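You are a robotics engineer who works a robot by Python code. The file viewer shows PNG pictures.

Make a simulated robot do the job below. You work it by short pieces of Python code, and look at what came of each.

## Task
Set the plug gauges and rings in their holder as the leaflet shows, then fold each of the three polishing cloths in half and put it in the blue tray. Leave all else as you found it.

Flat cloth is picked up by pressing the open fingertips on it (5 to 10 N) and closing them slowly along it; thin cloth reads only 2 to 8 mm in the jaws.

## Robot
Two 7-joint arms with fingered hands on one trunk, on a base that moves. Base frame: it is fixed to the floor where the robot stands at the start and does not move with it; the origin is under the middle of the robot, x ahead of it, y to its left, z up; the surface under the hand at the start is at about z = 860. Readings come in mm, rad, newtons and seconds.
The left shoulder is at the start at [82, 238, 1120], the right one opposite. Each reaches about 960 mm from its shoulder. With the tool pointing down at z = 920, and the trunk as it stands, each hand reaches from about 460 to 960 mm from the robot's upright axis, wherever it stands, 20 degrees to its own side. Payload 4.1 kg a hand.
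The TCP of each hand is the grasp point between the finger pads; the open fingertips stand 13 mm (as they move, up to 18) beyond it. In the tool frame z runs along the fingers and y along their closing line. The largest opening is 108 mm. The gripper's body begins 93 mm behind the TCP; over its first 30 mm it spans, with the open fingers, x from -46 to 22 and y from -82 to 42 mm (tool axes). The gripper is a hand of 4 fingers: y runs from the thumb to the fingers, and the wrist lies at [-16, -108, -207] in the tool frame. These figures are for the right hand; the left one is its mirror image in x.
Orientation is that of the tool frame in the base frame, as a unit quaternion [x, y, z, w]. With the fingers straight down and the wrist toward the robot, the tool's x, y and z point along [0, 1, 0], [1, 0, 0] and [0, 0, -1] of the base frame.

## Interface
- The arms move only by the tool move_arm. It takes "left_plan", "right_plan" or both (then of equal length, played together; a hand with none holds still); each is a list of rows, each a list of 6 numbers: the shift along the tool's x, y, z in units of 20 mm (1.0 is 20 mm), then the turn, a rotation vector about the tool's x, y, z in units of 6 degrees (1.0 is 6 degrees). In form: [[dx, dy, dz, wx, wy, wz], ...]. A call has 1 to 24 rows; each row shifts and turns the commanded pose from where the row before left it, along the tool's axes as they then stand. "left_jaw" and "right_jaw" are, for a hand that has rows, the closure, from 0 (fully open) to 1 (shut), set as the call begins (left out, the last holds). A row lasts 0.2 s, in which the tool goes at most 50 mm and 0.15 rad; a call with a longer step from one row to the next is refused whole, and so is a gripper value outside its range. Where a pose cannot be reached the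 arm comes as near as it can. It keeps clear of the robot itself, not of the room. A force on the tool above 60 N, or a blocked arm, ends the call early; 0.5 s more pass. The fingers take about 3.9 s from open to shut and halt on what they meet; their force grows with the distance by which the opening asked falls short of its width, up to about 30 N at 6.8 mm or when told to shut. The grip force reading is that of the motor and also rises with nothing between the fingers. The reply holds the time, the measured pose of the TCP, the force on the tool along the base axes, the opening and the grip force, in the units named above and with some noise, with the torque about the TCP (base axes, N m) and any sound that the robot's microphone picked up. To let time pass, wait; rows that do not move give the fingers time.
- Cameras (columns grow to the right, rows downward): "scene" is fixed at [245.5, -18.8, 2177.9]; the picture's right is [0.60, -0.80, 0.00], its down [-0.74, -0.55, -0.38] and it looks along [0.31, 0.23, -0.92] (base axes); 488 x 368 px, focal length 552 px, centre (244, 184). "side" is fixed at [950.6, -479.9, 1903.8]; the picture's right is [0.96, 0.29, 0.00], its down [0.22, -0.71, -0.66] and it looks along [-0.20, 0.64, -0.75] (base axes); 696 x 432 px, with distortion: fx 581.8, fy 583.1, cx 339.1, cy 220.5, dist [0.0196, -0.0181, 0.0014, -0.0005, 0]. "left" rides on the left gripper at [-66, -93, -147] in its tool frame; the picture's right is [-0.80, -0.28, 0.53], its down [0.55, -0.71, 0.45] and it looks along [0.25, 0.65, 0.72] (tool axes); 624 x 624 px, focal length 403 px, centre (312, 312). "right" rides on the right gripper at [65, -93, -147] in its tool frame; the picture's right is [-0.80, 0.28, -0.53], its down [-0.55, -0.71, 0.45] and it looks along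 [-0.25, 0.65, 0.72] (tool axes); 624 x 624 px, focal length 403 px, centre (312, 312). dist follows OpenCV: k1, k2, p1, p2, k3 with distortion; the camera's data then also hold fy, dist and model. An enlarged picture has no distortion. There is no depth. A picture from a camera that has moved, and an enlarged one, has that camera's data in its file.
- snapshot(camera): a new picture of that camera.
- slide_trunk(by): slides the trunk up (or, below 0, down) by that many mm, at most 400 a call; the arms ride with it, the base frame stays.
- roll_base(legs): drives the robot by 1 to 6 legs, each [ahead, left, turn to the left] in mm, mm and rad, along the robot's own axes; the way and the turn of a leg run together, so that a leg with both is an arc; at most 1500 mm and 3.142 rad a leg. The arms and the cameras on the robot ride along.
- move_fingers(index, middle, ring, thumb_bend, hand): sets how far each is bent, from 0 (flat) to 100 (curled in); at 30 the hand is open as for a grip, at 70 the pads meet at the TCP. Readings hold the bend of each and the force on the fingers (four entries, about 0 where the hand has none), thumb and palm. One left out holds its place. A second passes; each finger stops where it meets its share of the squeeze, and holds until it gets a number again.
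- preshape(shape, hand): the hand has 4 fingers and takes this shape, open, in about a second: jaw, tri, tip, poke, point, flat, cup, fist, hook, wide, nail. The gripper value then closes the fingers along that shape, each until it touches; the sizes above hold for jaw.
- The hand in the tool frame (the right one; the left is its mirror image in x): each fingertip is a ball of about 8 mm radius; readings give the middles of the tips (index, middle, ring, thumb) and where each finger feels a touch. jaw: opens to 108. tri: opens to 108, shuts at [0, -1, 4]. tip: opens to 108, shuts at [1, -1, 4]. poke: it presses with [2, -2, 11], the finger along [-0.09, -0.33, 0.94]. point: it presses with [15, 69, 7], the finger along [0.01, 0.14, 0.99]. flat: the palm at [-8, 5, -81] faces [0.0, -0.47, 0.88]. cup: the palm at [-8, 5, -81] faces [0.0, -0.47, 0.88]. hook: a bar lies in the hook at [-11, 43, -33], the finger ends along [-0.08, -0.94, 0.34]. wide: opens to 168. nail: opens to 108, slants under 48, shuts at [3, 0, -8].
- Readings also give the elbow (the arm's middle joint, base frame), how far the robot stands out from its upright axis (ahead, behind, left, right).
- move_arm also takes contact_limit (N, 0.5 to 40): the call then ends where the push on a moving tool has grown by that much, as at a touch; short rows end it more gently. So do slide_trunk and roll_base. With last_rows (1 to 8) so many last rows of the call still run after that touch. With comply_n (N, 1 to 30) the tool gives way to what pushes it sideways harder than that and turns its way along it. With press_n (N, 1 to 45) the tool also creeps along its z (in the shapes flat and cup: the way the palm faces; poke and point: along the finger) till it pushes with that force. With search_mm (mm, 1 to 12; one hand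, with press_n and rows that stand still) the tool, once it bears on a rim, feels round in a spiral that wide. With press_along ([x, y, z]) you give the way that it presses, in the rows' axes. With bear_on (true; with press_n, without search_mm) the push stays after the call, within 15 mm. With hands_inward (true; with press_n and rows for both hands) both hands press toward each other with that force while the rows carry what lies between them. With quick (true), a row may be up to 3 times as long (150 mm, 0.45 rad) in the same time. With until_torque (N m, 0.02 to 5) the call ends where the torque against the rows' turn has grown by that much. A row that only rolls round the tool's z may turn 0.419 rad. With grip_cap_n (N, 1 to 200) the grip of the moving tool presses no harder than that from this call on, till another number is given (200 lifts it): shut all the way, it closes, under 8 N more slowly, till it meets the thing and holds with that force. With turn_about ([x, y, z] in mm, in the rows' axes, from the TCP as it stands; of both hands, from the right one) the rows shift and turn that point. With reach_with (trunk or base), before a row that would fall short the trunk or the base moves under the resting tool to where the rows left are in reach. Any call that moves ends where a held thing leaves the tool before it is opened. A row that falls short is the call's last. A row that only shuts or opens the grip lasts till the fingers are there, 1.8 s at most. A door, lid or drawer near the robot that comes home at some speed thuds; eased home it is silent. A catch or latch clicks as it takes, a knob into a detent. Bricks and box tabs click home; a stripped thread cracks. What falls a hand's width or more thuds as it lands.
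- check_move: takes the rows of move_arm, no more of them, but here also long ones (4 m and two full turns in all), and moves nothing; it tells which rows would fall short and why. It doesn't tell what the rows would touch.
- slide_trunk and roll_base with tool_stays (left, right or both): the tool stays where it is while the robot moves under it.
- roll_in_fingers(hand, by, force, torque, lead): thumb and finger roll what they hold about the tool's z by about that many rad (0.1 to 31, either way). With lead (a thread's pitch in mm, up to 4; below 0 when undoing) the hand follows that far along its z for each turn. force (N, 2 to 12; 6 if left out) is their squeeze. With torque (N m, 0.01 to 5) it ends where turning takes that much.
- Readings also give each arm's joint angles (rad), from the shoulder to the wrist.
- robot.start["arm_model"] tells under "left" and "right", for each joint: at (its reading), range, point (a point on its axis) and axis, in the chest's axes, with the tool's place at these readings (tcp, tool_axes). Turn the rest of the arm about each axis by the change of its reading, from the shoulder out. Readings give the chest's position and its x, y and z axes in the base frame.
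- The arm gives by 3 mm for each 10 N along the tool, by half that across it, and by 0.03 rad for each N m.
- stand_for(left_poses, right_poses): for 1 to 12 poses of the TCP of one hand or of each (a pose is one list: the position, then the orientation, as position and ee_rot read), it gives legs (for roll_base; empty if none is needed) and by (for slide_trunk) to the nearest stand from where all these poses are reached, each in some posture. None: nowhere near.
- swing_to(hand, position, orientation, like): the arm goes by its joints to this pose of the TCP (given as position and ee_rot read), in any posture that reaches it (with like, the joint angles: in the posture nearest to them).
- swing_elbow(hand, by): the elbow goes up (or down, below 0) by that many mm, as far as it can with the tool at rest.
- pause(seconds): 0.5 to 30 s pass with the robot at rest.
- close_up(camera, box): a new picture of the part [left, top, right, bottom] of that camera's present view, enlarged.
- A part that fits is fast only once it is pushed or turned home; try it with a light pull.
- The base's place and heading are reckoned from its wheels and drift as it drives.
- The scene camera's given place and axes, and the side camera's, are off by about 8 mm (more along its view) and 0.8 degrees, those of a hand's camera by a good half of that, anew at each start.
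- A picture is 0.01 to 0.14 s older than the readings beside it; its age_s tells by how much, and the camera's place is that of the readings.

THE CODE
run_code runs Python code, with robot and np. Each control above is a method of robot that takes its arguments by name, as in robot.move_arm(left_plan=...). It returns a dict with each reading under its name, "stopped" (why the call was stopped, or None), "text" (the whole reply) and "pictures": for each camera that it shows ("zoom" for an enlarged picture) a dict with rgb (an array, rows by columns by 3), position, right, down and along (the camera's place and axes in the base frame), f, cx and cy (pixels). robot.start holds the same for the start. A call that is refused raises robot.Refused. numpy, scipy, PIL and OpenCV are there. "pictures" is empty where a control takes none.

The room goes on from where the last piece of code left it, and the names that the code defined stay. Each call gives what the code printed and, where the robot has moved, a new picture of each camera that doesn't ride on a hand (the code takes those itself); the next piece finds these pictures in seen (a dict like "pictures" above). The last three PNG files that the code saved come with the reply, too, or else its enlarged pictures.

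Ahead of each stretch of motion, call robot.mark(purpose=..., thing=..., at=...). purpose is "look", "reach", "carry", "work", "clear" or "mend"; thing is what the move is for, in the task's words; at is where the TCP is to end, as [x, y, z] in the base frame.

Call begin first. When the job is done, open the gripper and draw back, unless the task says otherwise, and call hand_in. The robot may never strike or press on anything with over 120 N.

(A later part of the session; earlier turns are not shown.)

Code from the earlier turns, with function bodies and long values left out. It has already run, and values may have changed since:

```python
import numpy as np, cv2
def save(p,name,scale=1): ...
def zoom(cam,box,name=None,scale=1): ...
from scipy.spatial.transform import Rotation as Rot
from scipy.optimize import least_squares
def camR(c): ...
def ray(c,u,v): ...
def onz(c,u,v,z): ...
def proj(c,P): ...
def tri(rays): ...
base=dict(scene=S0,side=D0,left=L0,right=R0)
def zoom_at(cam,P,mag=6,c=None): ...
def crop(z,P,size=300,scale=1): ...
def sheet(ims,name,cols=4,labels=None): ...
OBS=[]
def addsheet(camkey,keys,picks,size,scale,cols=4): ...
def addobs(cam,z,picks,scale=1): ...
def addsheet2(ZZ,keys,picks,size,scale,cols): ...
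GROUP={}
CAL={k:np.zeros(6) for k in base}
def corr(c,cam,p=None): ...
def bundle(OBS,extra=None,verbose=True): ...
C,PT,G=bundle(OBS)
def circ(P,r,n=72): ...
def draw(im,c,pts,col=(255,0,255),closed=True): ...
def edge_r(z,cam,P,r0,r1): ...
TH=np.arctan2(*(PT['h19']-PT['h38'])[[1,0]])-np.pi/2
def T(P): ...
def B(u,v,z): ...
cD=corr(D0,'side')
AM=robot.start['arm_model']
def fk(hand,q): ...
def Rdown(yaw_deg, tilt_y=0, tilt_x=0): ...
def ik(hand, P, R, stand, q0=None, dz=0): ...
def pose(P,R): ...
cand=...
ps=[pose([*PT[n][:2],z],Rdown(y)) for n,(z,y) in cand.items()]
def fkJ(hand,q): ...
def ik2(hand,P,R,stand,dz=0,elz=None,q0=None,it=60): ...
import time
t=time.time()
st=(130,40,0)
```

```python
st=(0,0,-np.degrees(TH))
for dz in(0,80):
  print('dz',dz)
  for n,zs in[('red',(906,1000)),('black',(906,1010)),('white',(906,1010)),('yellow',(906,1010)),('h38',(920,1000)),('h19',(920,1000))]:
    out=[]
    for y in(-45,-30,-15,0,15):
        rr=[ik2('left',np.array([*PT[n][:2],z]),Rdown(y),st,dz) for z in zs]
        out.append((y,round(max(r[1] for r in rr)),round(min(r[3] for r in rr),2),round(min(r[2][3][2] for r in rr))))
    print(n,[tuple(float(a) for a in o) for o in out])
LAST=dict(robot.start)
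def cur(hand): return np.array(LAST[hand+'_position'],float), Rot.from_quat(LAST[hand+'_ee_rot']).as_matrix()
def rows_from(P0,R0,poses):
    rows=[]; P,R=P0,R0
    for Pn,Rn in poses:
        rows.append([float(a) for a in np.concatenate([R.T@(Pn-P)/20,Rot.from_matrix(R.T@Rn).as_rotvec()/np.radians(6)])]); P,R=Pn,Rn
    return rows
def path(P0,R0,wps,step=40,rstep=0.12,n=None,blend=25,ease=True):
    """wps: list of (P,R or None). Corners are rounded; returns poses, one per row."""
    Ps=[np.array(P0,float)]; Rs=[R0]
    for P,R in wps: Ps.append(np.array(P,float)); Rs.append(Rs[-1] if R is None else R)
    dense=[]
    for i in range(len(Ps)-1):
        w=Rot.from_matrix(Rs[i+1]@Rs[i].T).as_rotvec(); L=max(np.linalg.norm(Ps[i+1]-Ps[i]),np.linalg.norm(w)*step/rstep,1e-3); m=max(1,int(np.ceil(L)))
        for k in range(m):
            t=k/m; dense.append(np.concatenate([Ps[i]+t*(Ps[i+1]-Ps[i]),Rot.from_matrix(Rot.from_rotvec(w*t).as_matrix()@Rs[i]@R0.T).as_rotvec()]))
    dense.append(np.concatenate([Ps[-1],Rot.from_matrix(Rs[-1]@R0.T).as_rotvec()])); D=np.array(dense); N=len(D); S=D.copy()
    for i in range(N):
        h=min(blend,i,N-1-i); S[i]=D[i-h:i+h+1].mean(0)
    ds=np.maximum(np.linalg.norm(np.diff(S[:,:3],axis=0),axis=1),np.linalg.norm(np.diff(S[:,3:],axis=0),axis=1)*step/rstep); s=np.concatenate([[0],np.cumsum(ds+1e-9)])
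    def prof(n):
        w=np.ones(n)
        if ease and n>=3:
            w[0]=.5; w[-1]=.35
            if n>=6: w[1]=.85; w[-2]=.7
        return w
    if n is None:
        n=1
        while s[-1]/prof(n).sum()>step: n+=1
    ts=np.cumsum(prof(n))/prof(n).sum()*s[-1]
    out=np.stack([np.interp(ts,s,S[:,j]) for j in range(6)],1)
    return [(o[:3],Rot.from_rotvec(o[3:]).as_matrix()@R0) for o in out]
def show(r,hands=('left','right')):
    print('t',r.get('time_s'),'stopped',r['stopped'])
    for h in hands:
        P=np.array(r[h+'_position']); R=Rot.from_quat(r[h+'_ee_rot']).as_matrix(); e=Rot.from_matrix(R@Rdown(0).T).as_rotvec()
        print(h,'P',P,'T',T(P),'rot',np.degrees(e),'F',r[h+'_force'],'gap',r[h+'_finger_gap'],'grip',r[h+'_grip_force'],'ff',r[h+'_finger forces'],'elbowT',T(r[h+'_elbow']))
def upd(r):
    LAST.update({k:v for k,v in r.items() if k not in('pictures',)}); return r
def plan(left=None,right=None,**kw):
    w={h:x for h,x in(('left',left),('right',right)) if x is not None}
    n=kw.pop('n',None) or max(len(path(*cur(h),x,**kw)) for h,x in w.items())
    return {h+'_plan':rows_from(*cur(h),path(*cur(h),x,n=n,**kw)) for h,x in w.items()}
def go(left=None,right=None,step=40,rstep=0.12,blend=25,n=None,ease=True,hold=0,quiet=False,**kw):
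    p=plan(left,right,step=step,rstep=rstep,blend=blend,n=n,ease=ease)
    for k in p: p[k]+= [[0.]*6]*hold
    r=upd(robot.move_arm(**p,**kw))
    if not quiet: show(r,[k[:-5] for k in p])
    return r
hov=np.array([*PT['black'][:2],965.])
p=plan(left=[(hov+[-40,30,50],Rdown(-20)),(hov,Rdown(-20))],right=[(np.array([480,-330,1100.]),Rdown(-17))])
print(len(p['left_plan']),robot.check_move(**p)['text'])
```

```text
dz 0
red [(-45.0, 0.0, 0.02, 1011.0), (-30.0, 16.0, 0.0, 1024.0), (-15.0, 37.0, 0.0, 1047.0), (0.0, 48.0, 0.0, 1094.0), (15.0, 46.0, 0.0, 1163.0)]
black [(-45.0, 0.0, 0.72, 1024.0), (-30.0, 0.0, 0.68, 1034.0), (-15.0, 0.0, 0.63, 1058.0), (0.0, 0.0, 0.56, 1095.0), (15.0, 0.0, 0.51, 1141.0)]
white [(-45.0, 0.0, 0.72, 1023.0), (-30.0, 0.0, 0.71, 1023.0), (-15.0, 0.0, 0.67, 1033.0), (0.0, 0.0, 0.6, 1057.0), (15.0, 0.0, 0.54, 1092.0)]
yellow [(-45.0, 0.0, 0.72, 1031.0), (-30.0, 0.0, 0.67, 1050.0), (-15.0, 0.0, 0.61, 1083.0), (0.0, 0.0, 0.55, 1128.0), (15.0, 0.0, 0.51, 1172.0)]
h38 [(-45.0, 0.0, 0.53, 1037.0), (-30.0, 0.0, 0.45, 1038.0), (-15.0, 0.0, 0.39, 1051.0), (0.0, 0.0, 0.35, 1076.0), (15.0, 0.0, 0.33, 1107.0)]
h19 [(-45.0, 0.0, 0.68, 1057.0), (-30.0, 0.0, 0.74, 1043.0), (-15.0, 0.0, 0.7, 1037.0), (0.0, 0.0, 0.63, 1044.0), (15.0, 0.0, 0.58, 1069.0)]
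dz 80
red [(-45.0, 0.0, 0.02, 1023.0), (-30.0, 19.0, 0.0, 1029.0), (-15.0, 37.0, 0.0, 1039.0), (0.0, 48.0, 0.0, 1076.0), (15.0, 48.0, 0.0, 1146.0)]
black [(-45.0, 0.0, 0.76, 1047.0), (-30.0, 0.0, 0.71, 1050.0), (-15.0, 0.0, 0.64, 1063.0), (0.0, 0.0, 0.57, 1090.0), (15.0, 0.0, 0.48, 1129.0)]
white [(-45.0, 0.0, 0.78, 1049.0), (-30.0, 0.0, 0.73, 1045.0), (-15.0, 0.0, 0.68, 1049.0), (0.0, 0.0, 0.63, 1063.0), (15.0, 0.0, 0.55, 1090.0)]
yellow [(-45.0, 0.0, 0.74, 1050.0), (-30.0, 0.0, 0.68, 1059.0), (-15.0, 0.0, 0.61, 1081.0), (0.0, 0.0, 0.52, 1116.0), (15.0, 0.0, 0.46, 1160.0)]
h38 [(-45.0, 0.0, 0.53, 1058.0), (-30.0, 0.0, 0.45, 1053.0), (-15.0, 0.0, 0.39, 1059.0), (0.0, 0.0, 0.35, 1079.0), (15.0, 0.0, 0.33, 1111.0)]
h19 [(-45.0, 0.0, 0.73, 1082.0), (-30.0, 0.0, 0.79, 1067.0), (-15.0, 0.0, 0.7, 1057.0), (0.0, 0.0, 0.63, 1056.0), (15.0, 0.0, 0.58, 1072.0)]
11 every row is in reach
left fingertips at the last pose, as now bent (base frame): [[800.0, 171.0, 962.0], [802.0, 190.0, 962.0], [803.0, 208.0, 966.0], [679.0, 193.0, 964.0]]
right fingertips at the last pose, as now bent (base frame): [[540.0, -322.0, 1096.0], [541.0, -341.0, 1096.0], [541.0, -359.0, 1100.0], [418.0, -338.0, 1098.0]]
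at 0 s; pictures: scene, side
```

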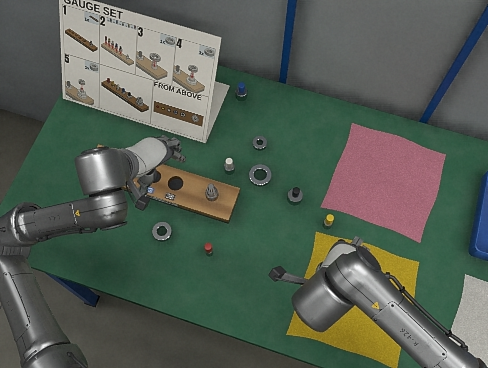

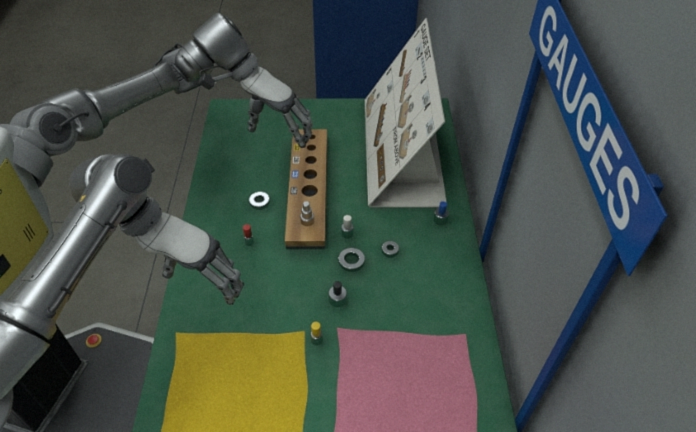

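```python
robot.mark(purpose='reach',thing='black plug gauge',at=[float(PT['black'][0]),float(PT['black'][1]),905.])
r=upd(robot.preshape(shape='tri',hand='left')); print(r['left_fingertips'],r['left_bend'])
hov=np.array([*PT['black'][:2],955.])
r=go(left=[(hov+[-30,25,55],Rdown(-20)),(hov,Rdown(-20))],right=[(np.array([480,-330,1100.]),Rdown(-17))],left_jaw=0.5)
print(r['text']); print(r['pictures'].keys())
L1=robot.snapshot(camera='left')['pictures']['left']; save(L1,'a.png')
```

```text
[[-9.6, 61.4, 3.6], [10.4, 61.9, 3.8], [27.0, -8.8, -57.0], [6.7, -60.5, 3.0]] [30.0, 30.0, 94.0, 31.0]
t 4.3 stopped None
left P [739.6 182.9 956.6] T [760.8 -40.5 956.6] rot [  0.   -0.2 -19.9] F [0.0, -1.2, 0.1] gap 54.1 grip 0.1 ff [0.0, 0.1, 0.0, 0.0, 0.0, 0.0] elbowT [ 512.6  286.1 1021. ]
right P [ 478.5 -331.3 1100.2] T [ 361.2 -456.3 1100.2] rot [ -0.    0.2 -16.9] F [-1.2, 1.3, 0.5] gap 107.9 grip 0.0 ff [0.1, 0.0, 0.0, 0.0, 0.1, 0.1] elbowT [ -26.  -614.1 1251. ]
time_s: 4.3
left_position: [739.6, 182.9, 956.6]
left_ee_rot: [0.725, 0.689, 0.001, 0.001]
left_force: [0.0, -1.2, 0.1]
left_moment: [0.05, 0.09, 0.0]
left_finger_gap: 54.1
left_grip_force: 0.1
left_shape: tri
left_bend: [50.0, 50.0, 95.0, 50.0]
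left_finger forces: [0.0, 0.1, 0.0, 0.0, 0.0, 0.0]
left_fingertips: [[-8.7, 34.5, 4.4], [10.5, 34.2, 4.8], [26.9, -8.1, -59.9], [3.1, -34.5, 3.3]]
left_joint angles: [1.045, 0.749, -0.716, 1.775, 0.777, -1.564, 0.908]
left_elbow: [407.0, 423.0, 1021.0]
right_position: [478.5, -331.3, 1100.2]
right_ee_rot: [0.707, 0.707, -0.001, -0.001]
right_force: [-1.2, 1.3, 0.5]
right_moment: [-0.14, -0.19, -0.26]
right_finger_gap: 107.9
right_grip_force: 0.0
right_shape: jaw
right_bend: [30.0, 30.0, 30.0, 30.0]
right_finger forces: [0.1, 0.0, 0.0, 0.0, 0.1, 0.1]
right_fingertips: [[10.0, 61.4, 4.3], [-9.5, 61.5, 4.5], [-27.6, 62.2, 0.0], [-6.8, -61.2, 1.5]]
right_joint angles: [1.332, 1.777, -0.846, 2.126, -1.532, 1.319, -2.367]
right_elbow: [154.0, -595.0, 1251.0]
left joints allow a turn about the tool's z of: [2.094, -2.269]
right joints allow a turn about the tool's z of: [5.585, -0.349]
trunk travel left (down, up): [-624.0, 316.0]
robot x, y, heading: [1.8, -0.1, 0.004]
stands out: [810.0, 290.0, 500.0, 680.0]
chest position: [4.0, -0.9, 1116.5]
chest axes: [[1.0, -0.0001, -0.0037], [0.0001, 1.0, 0.0008], [0.0037, -0.0008, 1.0]]
dict_keys([])
at 4 s; pictures: scene, side, a.png
```

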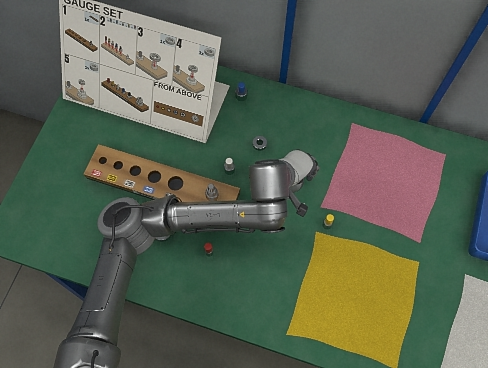

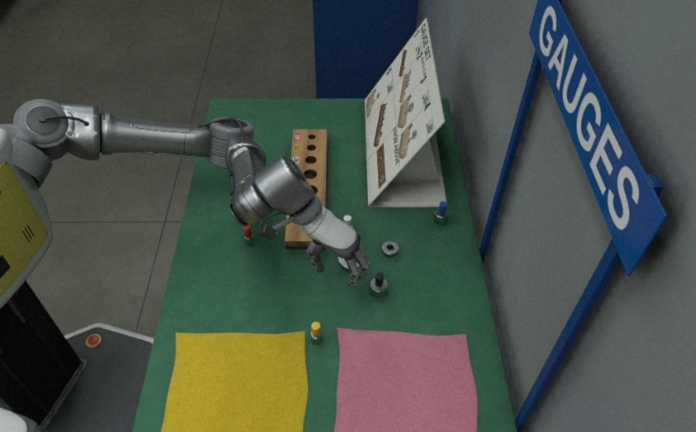

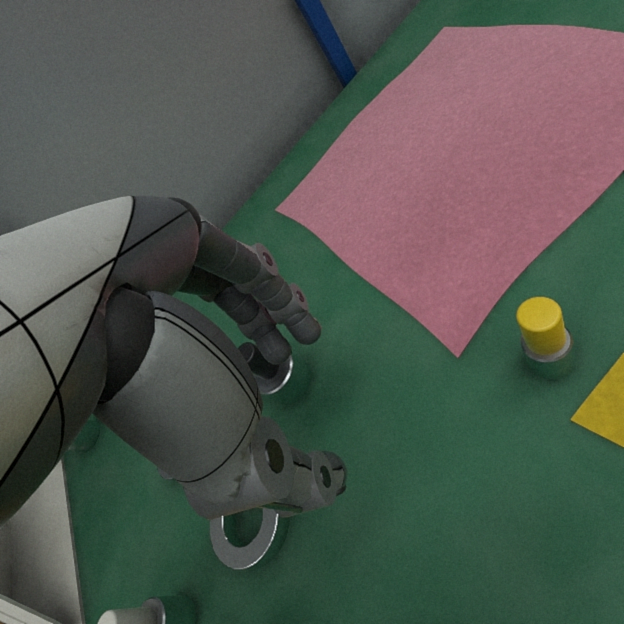

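```python
def grab(cam,P,mag=6,size=None,scale=1,ref=None):
    ref=ref or (base[cam] if cam in('scene','side') else robot.snapshot(camera=cam)['pictures'][cam])
    z=zoom_at(cam,P,mag,corr(ref,cam))
    if z is None: return None
    if size is None: return z
    zc_=corr(z,cam); u,v=proj(zc_,P)[0]; H,W=z['rgb'].shape[:2]
    x0=int(np.clip(round(u-size/2),0,W-size)); y0=int(np.clip(round(v-size/2),0,H-size))
    c=dict(z); im=np.asarray(z['rgb'])[y0:y0+size,x0:x0+size].astype(np.uint8)
    c['rgb']=cv2.resize(im,None,fx=scale,fy=scale,interpolation=cv2.INTER_CUBIC) if scale!=1 else im.copy()
    c['f']=z['f']*scale; c['cx']=(z['cx']-x0)*scale; c['cy']=(z['cy']-y0)*scale
    return c
RAD=dict(red=9.5,yellow=11.5,white=14,blue=16.5,black=19)
RING=dict(ringL=(17,29),ringM=(13,24),ringS=(9,19))
def model(n,P):
    P=np.array(P,float)
    if n in RAD: L=[(-1,9),(-31,RAD[n]),(-57.5,RAD[n])]
    elif n in RING: L=[(0,RING[n][0]),(0,RING[n][1]),(-14,RING[n][1])]
    elif n=='post': L=[(0,6.5),(-21.5,12),(-41.5,16),(-60,16)]
    elif n[0]=='h': L=[(0,int(n[1:])/2+.8)]
    else: return P[None]
    return np.vstack([circ(P+[0,0,dz],r,28) for dz,r in L])
def overlay(c,cam,items):
    im=np.asarray(c['rgb']).astype(np.uint8).copy()
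    for n,P in items: draw(im,corr(c,cam),model(n,P))
    return im
newb=onz(cD,379,276,918); print(newb,T(newb))
G1={}
ims=[];lab=[]
for n in['black','red','yellow','white','blue','ringS','ringL','h38','h19']:
    P=newb if n=='black' else PT[n]
    c=grab('side',P-[0,0,25 if n in RAD else 0],size=250,scale=1.2); G1['side',n]=c; ims.append(overlay(c,'side',[(n,P)])); lab.append(n)
for n in['h19','h28','ringS']:
    c=grab('scene',PT[n],size=250,scale=1.2); G1['scene',n]=c; ims.append(overlay(c,'scene',[(n,PT[n])])); lab.append(n)
sheet(ims,'a.png',4,lab)
ims=[];lab=[]
for n in['black','yellow','ringL','white','pk0','pk1','pk2','ye1']:
    P=newb-[0,0,30] if n=='black' else PT[n]
    c=grab('left',P,mag=4,size=300,ref=L1)
    if c is None: continue
    G1['left',n]=c; ims.append(overlay(c,'left',[(n,newb if n=='black' else PT[n])])); lab.append(n)
sheet(ims,'b.png',4,lab)
```

```text
[817.2 229.  918. ] [848.5 -19.1 918. ]
at 4 s; pictures: a.png, b.png
```

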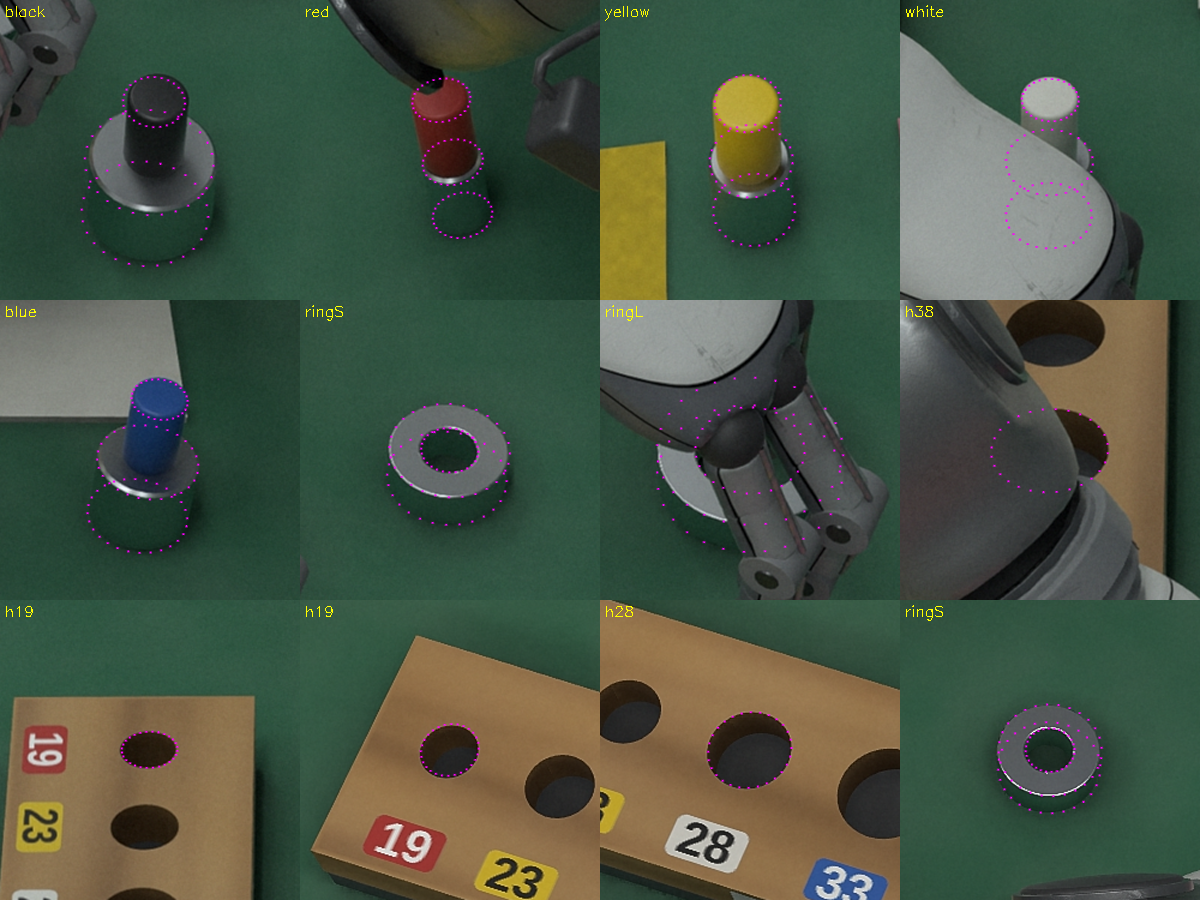

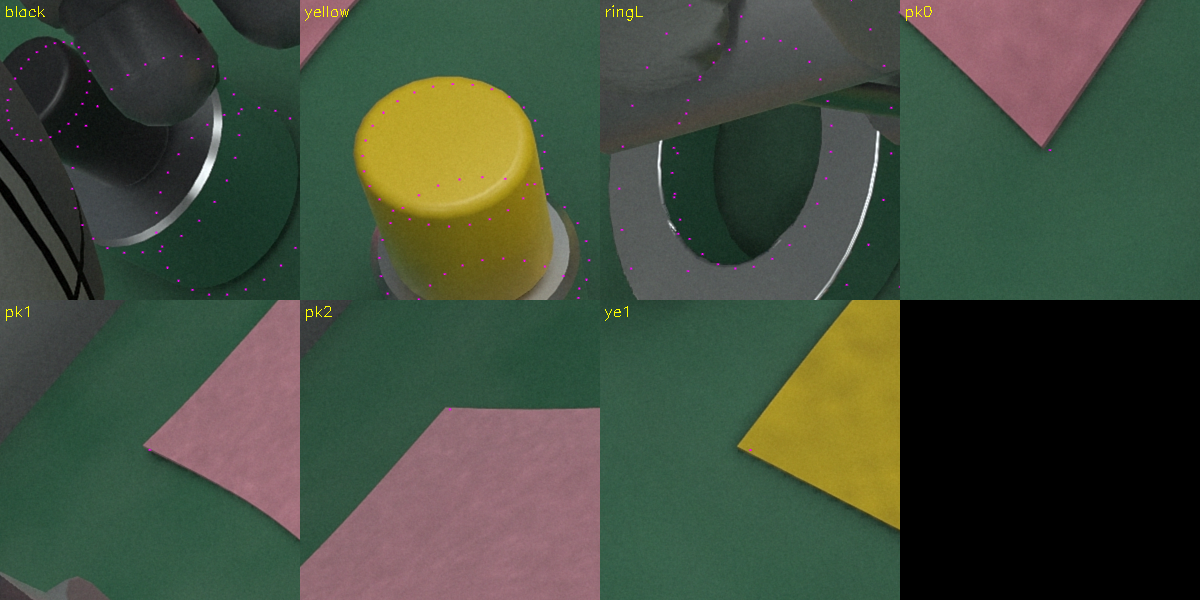

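```python
for k in G1:
    if k[0]=='left': print(k,G1[k]['position'],G1[k]['along'].round(4).tolist())
addobs('side',G1['side','black'],{'black2':(158,99)})
addobs('scene',G1['scene','h19'],{'h19':(149.5,151),'c4':(116,35),'c3':(11,250),'h23':(260,187)})
addobs('scene',G1['scene','h28'],{'h28':(149.5,150.5)})
addobs('side',G1['side','h19'],{'h19':(148.5,149.5),'c3':(14,97)})
addobs('left',G1['left','yellow'],{'yellow':(142,141)})
for n,p in dict(pk0=(141,146),pk1=(143,145),pk2=(146,107),ye1=(137,146)).items(): addobs('left',G1['left',n],{n:p})
GROUP['black2']='zplug'
def vkey(o): return (o[0],)+tuple(np.round(np.array(o[1]['position'])/1).astype(int))
def bundle(OBS,extra=None,verbose=True,only=None):
    nm=sorted({o[2] for o in OBS}); gs=sorted({GROUP[n] for n in nm if n in GROUP}); ni={n:i for i,n in enumerate(nm)}
    views=[];vi=[]
    for o in OBS:
        if o[0] in('scene','side'): vi.append(-1); continue
        for j,v in enumerate(views):
            if v[0]==o[0] and np.linalg.norm(v[1]-o[1]['position'])<2 and np.linalg.norm(v[2]-o[1]['along'])<.01: vi.append(j);break
        else: views.append((o[0],np.array(o[1]['position']),np.array(o[1]['along']))); vi.append(len(views)-1)
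    vi=np.array(vi); P0=[]
    for n in nm:
        rs=[ray(corr(o[1],o[0]),o[3],o[4]) for o in OBS if o[2]==n]
        if n in PT: P0.append(PT[n])
        elif max(np.linalg.norm(r[0]-rs[0][0]) for r in rs)>50: P0.append(tri(rs)[0])
        else:
            z={'zhold':892,'zcloth':861,'zring':874,'zplug':918}.get(GROUP.get(n),860); o,d=rs[0]; P0.append(o+d*(z-o[2])/d[2])
    P0=np.array(P0); g0=[np.mean([P0[i,2] for i,n in enumerate(nm) if GROUP.get(n)==g]) for g in gs]
    cl=list(CAL); sc=np.array([1,1,1,.001,.001,.001]); a=24+3*len(nm); b=a+len(gs)
    Rs=np.array([camR(corr(o[1],o[0],np.zeros(6))) for o in OBS]); Os=np.array([o[1]['position'] for o in OBS],float)
    xy=np.array([[(o[3]-o[1]['cx'])/o[1]['f'],(o[4]-o[1]['cy'])/o[1]['f']] for o in OBS]); ci=np.array([cl.index(o[0]) for o in OBS]); pi=np.array([ni[o[2]] for o in OBS]); sg=np.where(vi<0,.4,.3)
    def unpack(x): return {c:x[6*i:6*i+6]*sc for i,c in enumerate(cl)}, dict(zip(nm,x[24:a].reshape(-1,3))), dict(zip(gs,x[a:b]))
    def res(x):
        C,P,G=unpack(x); W=np.vstack([x[b:].reshape(-1,6),np.zeros(6)]); p=(x[:24].reshape(4,6)[ci]+W[vi])*sc
        q=np.einsum('nij,nj->ni',Rs,x[24:a].reshape(-1,3)[pi]-Os)-p[:,:3]; q=Rot.from_rotvec(p[:,3:]).apply(q)
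        r=list(((q[:,:2]/q[:,2:]-xy)*(q[:,2]/sg)[:,None]).ravel())
        for c in cl:
            s=1 if c in('scene','side') else 0.55
            r+=list(C[c][:3]/(np.array([5,5,9])*s))+list(C[c][3:]/(0.009*s))
        r+=list((W[:-1]/[.6,.6,.6,1.5,1.5,1.5]).ravel())
        r+=[(P[n][2]-G[GROUP[n]])/0.3 for n in nm if n in GROUP]
        if extra: r+=extra(C,P,G)
        return np.array(r)
    x0=np.concatenate([np.concatenate([CAL[c]/sc for c in cl]),P0.ravel(),g0,np.zeros(6*len(views))])
    s=least_squares(res,x0,loss='soft_l1',f_scale=2)
    C,P,G=unpack(s.x); sd=np.sqrt(np.diag(np.linalg.pinv(s.jac.T@s.jac)))
    if verbose:
        for i,c in enumerate(cl): print(c,C[c][:3],np.degrees(C[c][3:]).round(2).tolist(),sd[6*i:6*i+3])
        for i,n in enumerate(nm):
            if only is None or n in only: print(n,P[n],T(P[n]),sd[24+3*i:27+3*i])
        print({k:round(float(v),1) for k,v in G.items()}); print('views',s.x[b:].reshape(-1,6))
        rr=res(s.x)[:2*len(OBS)].reshape(-1,2); print('rms',rr.std(),[(OBS[i][0],OBS[i][2],rr[i].round(1).tolist()) for i in range(len(OBS)) if np.abs(rr[i]).max()>2])
    return C,P,G
C,PT,G=bundle(OBS,only=['black2','yellow','white','h38','h19','post']); CAL.update(C)
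c=G1['left','black']; im=overlay(c,'left',[('black',PT['black2'])])
P,R=cur('left'); cc=corr(c,'left')
zt=zoom('left',[220,260,380,520]); im2=np.asarray(zt['rgb']).astype(np.uint8).copy(); cc=corr(zt,'left')
for t in LAST['left_fingertips']:
    Pw=P+R@np.array(t); q=proj(cc,Pw)[0]; d=np.linalg.norm(Pw-cc['position']); cv2.circle(im2,(int(q[0]),int(q[1])),int(8*cc['f']/d),(255,0,255),1)
sheet([im,im2],'a.png',2)
```

```text
('left', 'black') [ 643.5  121.2 1104.3] [0.6634, 0.2173, -0.716]
('left', 'yellow') [ 643.5  121.2 1104.3] [0.6634, 0.2173, -0.716]
('left', 'ringL') [ 643.5  121.2 1104.3] [0.6634, 0.2173, -0.716]
('left', 'pk0') [ 643.5  121.2 1104.3] [0.6634, 0.2173, -0.716]
('left', 'pk1') [ 643.5  121.2 1104.3] [0.6634, 0.2173, -0.716]
('left', 'pk2') [ 643.5  121.2 1104.3] [0.6634, 0.2173, -0.716]
('left', 'ye1') [ 643.5  121.2 1104.3] [0.6634, 0.2173, -0.716]
scene [-2.5 -0.7  0.8] [-0.43, -0.26, -0.76] [3.1 3.  3.7]
side [-0.9  2.  -3.9] [0.08, 0.09, -0.13] [3.1 2.8 3.6]
left [ 3.2 -0.2 -1.5] [0.06, -0.05, 0.45] [2.2 2.  2.9]
right [-0.8 -3.  -2. ] [0.09, -0.05, 0.41] [2.  2.1 2.8]
black2 [818.1 229.4 918.8] [849.4 -18.9 918.8] [2.7 2.4 2.9]
h19 [528.6 638.2 893.2] [691.6 456.5 893.2] [2.9 3.  2.9]
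h38 [587.6 446.2 893.2] [692.1 255.7 893.2] [2.7 2.5 2.9]
post [615.5 350.9 952.6] [691.  156.4 952.6] [2.6 2.3 2.8]
white [707.9 365.6 918.7] [783.7 143.5 918.7] [2.7 2.4 2.9]
yellow [728.8  78.  919. ] [ 719.9 -137.7  919. ] [2.5 2.2 2.9]
{'zcloth': 862.8, 'zhold': 893.2, 'zplug': 918.8, 'zring': 875.1}
views [[-0.1 -0.3 -0.1 -0.3  0.8 -0.2]
 [-0.  -0.1 -0.   0.1 -0.1  0.5]
 [ 0.2  0.3  0.1  0.4 -0.9  0.8]]
rms 0.4434182105222975 [('scene', 'lf0', [-0.9, 2.3])]
at 4 s; pictures: a.png
```

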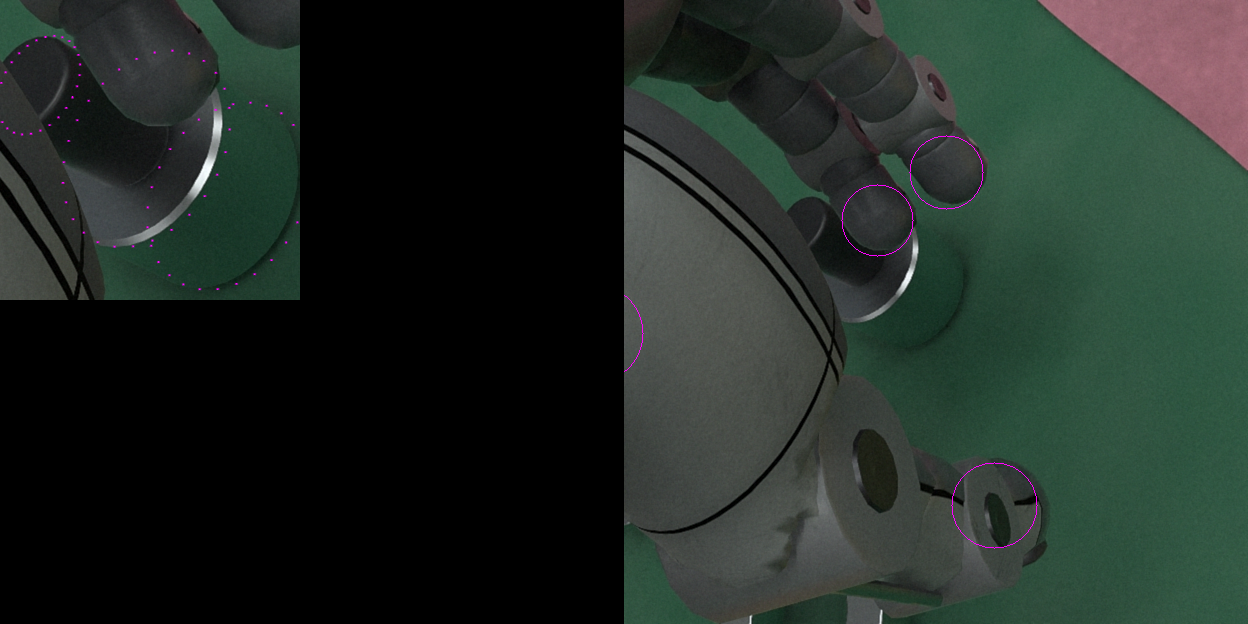

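```python
Pb=PT['black2']
robot.mark(purpose='reach',thing='black plug gauge',at=[float(Pb[0]),float(Pb[1]),907.])
r=go(left=[(np.array([Pb[0]-8,Pb[1]-4,952]),Rdown(-15)),(np.array([Pb[0],Pb[1],938]),Rdown(-15))],step=30,left_jaw=0.58)
L2=robot.snapshot(camera='left')['pictures']['left']
def tips_on(im,c,hand):
    P,R=cur(hand)
    for t in LAST[hand+'_fingertips']:
        Pw=P+R@np.array(t); q=proj(c,Pw)[0]; d=np.linalg.norm(Pw-c['position']); cv2.circle(im,(int(q[0]),int(q[1])),int(8*c['f']/d),(0,255,255),1)
c1=grab('left',Pb-[0,0,15],mag=4,ref=L2); im=overlay(c1,'left',[('black',Pb)]); tips_on(im,corr(c1,'left'),'left')
c2=grab('side',Pb-[0,0,0],mag=6); im2=overlay(c2,'side',[('black',Pb)]); tips_on(im2,corr(c2,'side'),'left')
sheet([im,im2],'a.png',2)
```

```text
t 5.8 stopped None
left P [818.2 230.4 937.9] T [849.8 -17.9 937.9] rot [  0.1   0.1 -15.2] F [0.2, -0.5, 0.2] gap 46.0 grip 0.1 ff [0.1, 0.0, 0.0, 0.0, 0.0, 0.1] elbowT [ 521.2  259.4 1033. ]
at 6 s; pictures: scene, side, a.png
```

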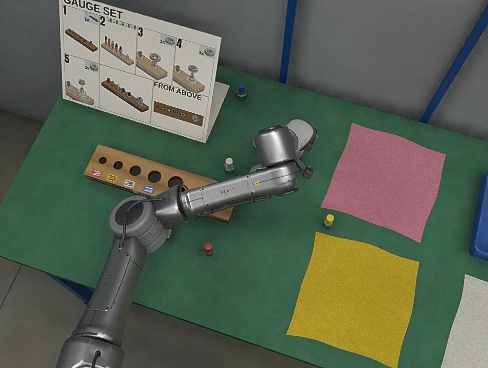

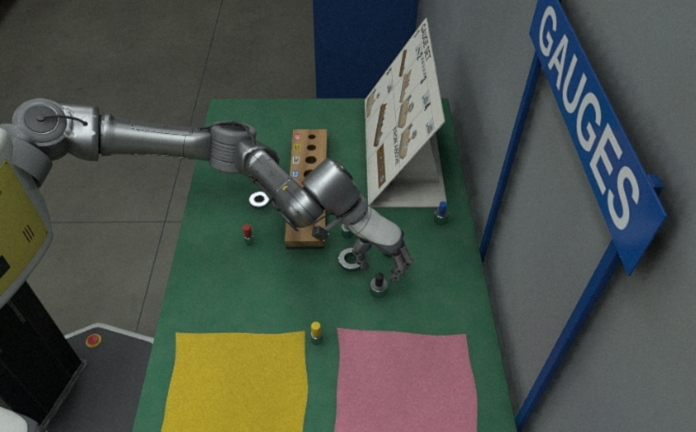

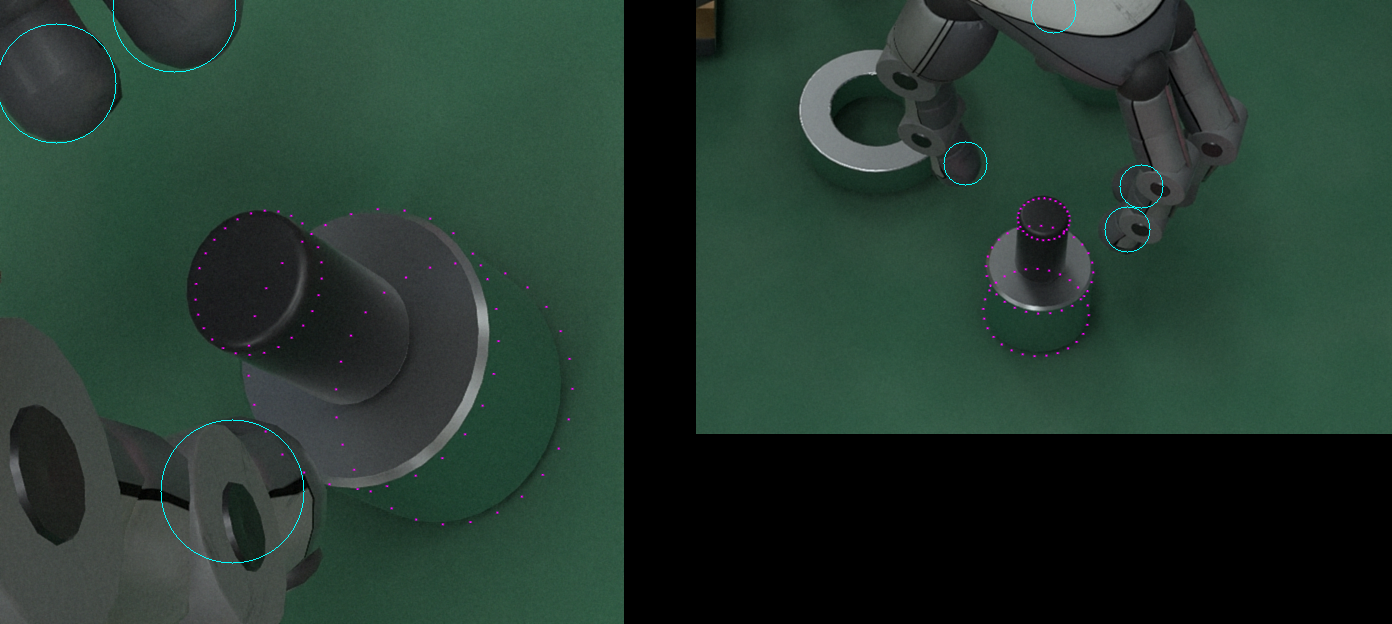

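```python
addobs('left',c1,{'black2':(247,279)})
C,PT,G=bundle(OBS,only=['black2','yellow','white','h38','h19','post']); CAL.update(C)
Pb=PT['black2']; Rg=Rdown(-15); off=np.array([0.9,0.5,0])
tgt=np.array([Pb[0],Pb[1],Pb[2]-11])-Rg@off
r=go(left=[(tgt,Rg)],step=14)
r=upd(robot.move_arm(left_plan=[[0]*6],left_jaw=1.0,grip_cap_n=14)); show(r,['left']); print(r['left_fingertips']); print(r['text'])
c1=grab('left',Pb-[0,0,15],mag=4); im=overlay(c1,'left',[('black',Pb)]); tips_on(im,corr(c1,'left'),'left')
c2=grab('side',Pb-[0,0,0],mag=6); im2=overlay(c2,'side',[('black',Pb)]); tips_on(im2,corr(c2,'side'),'left')
sheet([im,im2],'a.png',2)
```

```text
scene [-2.6 -0.5  1. ] [-0.43, -0.25, -0.73] [3.1 3.  3.6]
side [-0.8  1.6 -3.6] [0.09, 0.1, -0.1] [3.  2.7 3.4]
left [ 3.3 -0.  -1.7] [0.06, -0.03, 0.48] [2.2 1.9 2.9]
right [-0.8 -3.  -2.1] [0.07, -0.05, 0.43] [2.  2.1 2.8]
black2 [817.8 229.7 919. ] [849.3 -18.5 919. ] [2.6 2.3 2.8]
h19 [528.2 638.1 893.4] [691.2 456.5 893.4] [2.8 2.8 2.9]
h38 [587.3 446.2 893.4] [691.8 255.7 893.4] [2.6 2.4 2.8]
post [615.2 350.9 952.8] [690.8 156.5 952.8] [2.5 2.3 2.8]
white [707.6 365.7 918.9] [783.4 143.7 918.9] [2.6 2.3 2.8]
yellow [728.6  78.1 919.2] [ 719.8 -137.5  919.2] [2.4 2.2 2.8]
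{'zcloth': 863.0, 'zhold': 893.4, 'zplug': 919.0, 'zring': 875.3}
views [[-0.1 -0.3 -0.1 -0.3  0.9 -0.2]
 [-0.  -0.1 -0.   0.1 -0.1  0.6]
 [ 0.1  0.3  0.1  0.3 -0.6  0.7]
 [ 0.2  0.  -0.   0.  -0.2  0.1]]
rms 0.4411578847362957 [('scene', 'lf0', [-0.9, 2.3])]
t 6.8 stopped None
left P [817.5 228.2 908. ] T [848.5 -19.8 908. ] rot [  0.1   0.1 -15.2] F [-0.3, 0.6, 0.5] gap 46.0 grip 0.1 ff [0.1, 0.1, 0.0, 0.0, 0.0, 0.0] elbowT [ 517.1  259.6 1016. ]
t 9.1 stopped None
left P [817.3 228.2 907.9] T [848.3 -19.8 907.9] rot [  0.1   0.1 -15.2] F [-0.8, 0.4, 0.5] gap 9.2 grip 10.1 ff [5.1, 5.5, 0.1, 0.0, 9.0, 0.0] elbowT [ 517.1  259.6 1016. ]
[[-9.0, 7.3, 4.0], [9.8, 13.9, 4.5], [26.9, -7.2, -64.0], [-0.7, -13.0, 3.1]]
time_s: 9.1
left_position: [817.3, 228.2, 907.9]
left_ee_rot: [0.697, 0.718, 0.0, -0.001]
left_force: [-0.8, 0.4, 0.5]
left_mean force: [-0.11, 0.53, 0.59]
left_moment: [-0.29, 0.15, 0.01]
left_finger_gap: 9.2
left_grip_force: 10.1
left_shape: tri
left_bend: [70.0, 65.0, 98.0, 66.0]
left_finger forces: [5.1, 5.5, 0.1, 0.0, 9.0, 0.0]
left_fingertips: [[-9.0, 7.3, 4.0], [9.8, 13.9, 4.5], [26.9, -7.2, -64.0], [-0.7, -13.0, 3.1]]
left_touch: [[-5.4, 4.8, 4.3], [7.1, 10.2, 3.9], -, [1.8, -7.5, 3.3]]
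left_joint angles: [1.068, 0.682, -0.749, 1.421, 0.73, -1.372, 0.789]
left_elbow: [419.0, 399.0, 1016.0]
right_position: [479.0, -330.8, 1100.0]
right_ee_rot: [0.707, 0.707, -0.001, -0.001]
right_force: [-1.2, 1.0, 0.7]
right_mean force: [-1.21, 0.99, 0.74]
right_moment: [-0.15, -0.14, -0.27]
right_finger_gap: 107.9
right_grip_force: 0.0
right_shape: jaw
right_bend: [30.0, 30.0, 30.0, 30.0]
right_finger forces: [0.1, 0.0, 0.0, 0.0, 0.1, 0.0]
right_fingertips: [[10.0, 61.4, 4.3], [-9.5, 61.5, 4.5], [-27.6, 62.2, 0.0], [-6.8, -61.2, 1.5]]
right_joint angles: [1.332, 1.775, -0.846, 2.126, -1.534, 1.321, -2.363]
right_elbow: [154.0, -595.0, 1250.0]
left joints allow a turn about the tool's z of: [1.396, -1.571]
trunk travel left (down, up): [-624.0, 316.0]
robot x, y, heading: [1.8, -0.1, 0.004]
stands out: [870.0, 290.0, 480.0, 680.0]
chest position: [4.4, -1.0, 1116.5]
chest axes: [[1.0, 0.0, -0.004], [0.0, 1.0, 0.0009], [0.004, -0.0009, 1.0]]
at 9 s; pictures: scene, side, a.png
```

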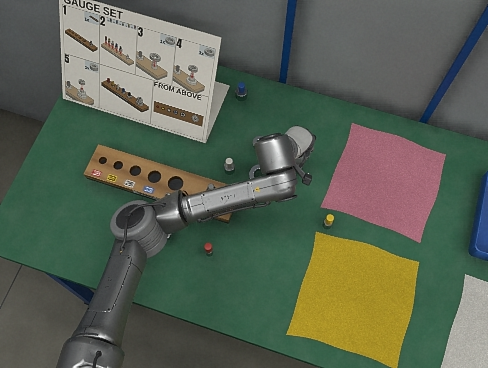

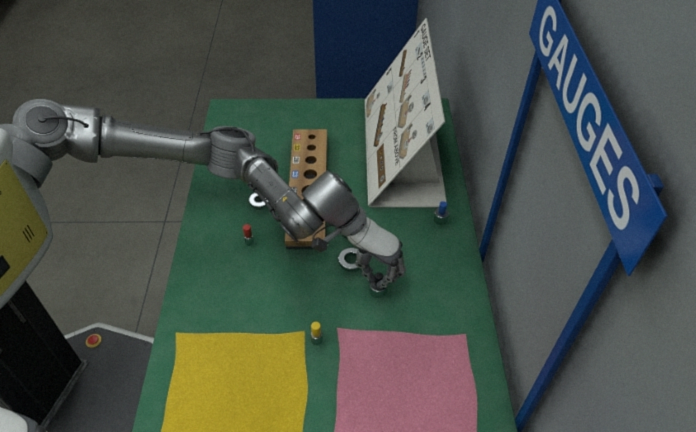

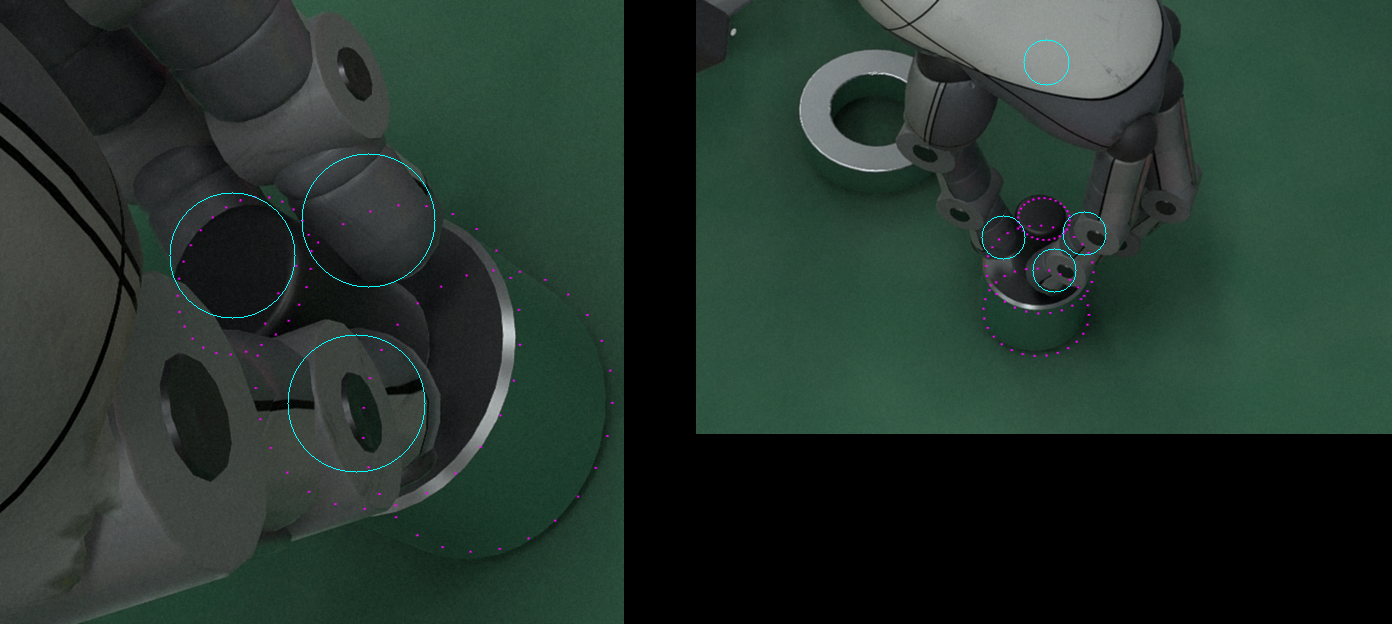

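```python
P,R=cur('left'); inh=R.T@(PT['black2']-P); print('in hand (top)',inh)
H=PT['h38']; Rg=Rdown(-10)
def tcp_for(top,Rg,inh): return np.array(top)-Rg@inh
tg=tcp_for(H+[0,0,58+7],Rg,inh)
robot.mark(purpose='carry',thing='black plug gauge',at=[float(tg[0]),float(tg[1]),float(tg[2]-26)])
r=go(left=[(P+[0,0,45],None),(P+[-25,25,100],None),(tg+[20,-20,60],Rg),(tg+[0,0,25],Rg),(tg,Rg)],step=35,blend=20)
print(r['left_fingertips'])
def look_held(n,hand,inh,target,cams=('side','scene')):
    P,R=cur(hand); top=P+R@inh; ims=[];cs={}
    c=grab(hand,top-[0,0,45 if n in RAD else 10],mag=3.5); cs[hand]=c; ims.append(overlay(c,hand,[(n,top),(target,PT[target])]))
    for cam in cams:
        c=grab(cam,top-[0,0,40 if n in RAD else 15],mag=6,size=208,scale=3); cs[cam]=c; ims.append(overlay(c,cam,[(n,top),(target,PT[target])]))
    sheet(ims,'a.png',3); return cs
cs=look_held('black','left',inh,'h38')
```

```text
in hand (top) [  1.5   0.5 -11.1]
t 13.2 stopped None
left P [586.5 442.9 946.2] T [690.1 252.8 946.2] rot [-0.1 -0.1 -9.6] F [-0.3, -0.1, -3.1] gap 8.1 grip 14.1 ff [7.6, 11.0, 0.0, 0.0, 10.6, 0.0] elbowT [ 354.1  517.3 1040. ]
[[-9.0, 5.8, 4.2], [9.8, 13.9, 4.5], [27.1, -4.2, -69.9], [-0.8, -12.1, 1.9]]
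at 13 s; pictures: scene, side, a.png
```

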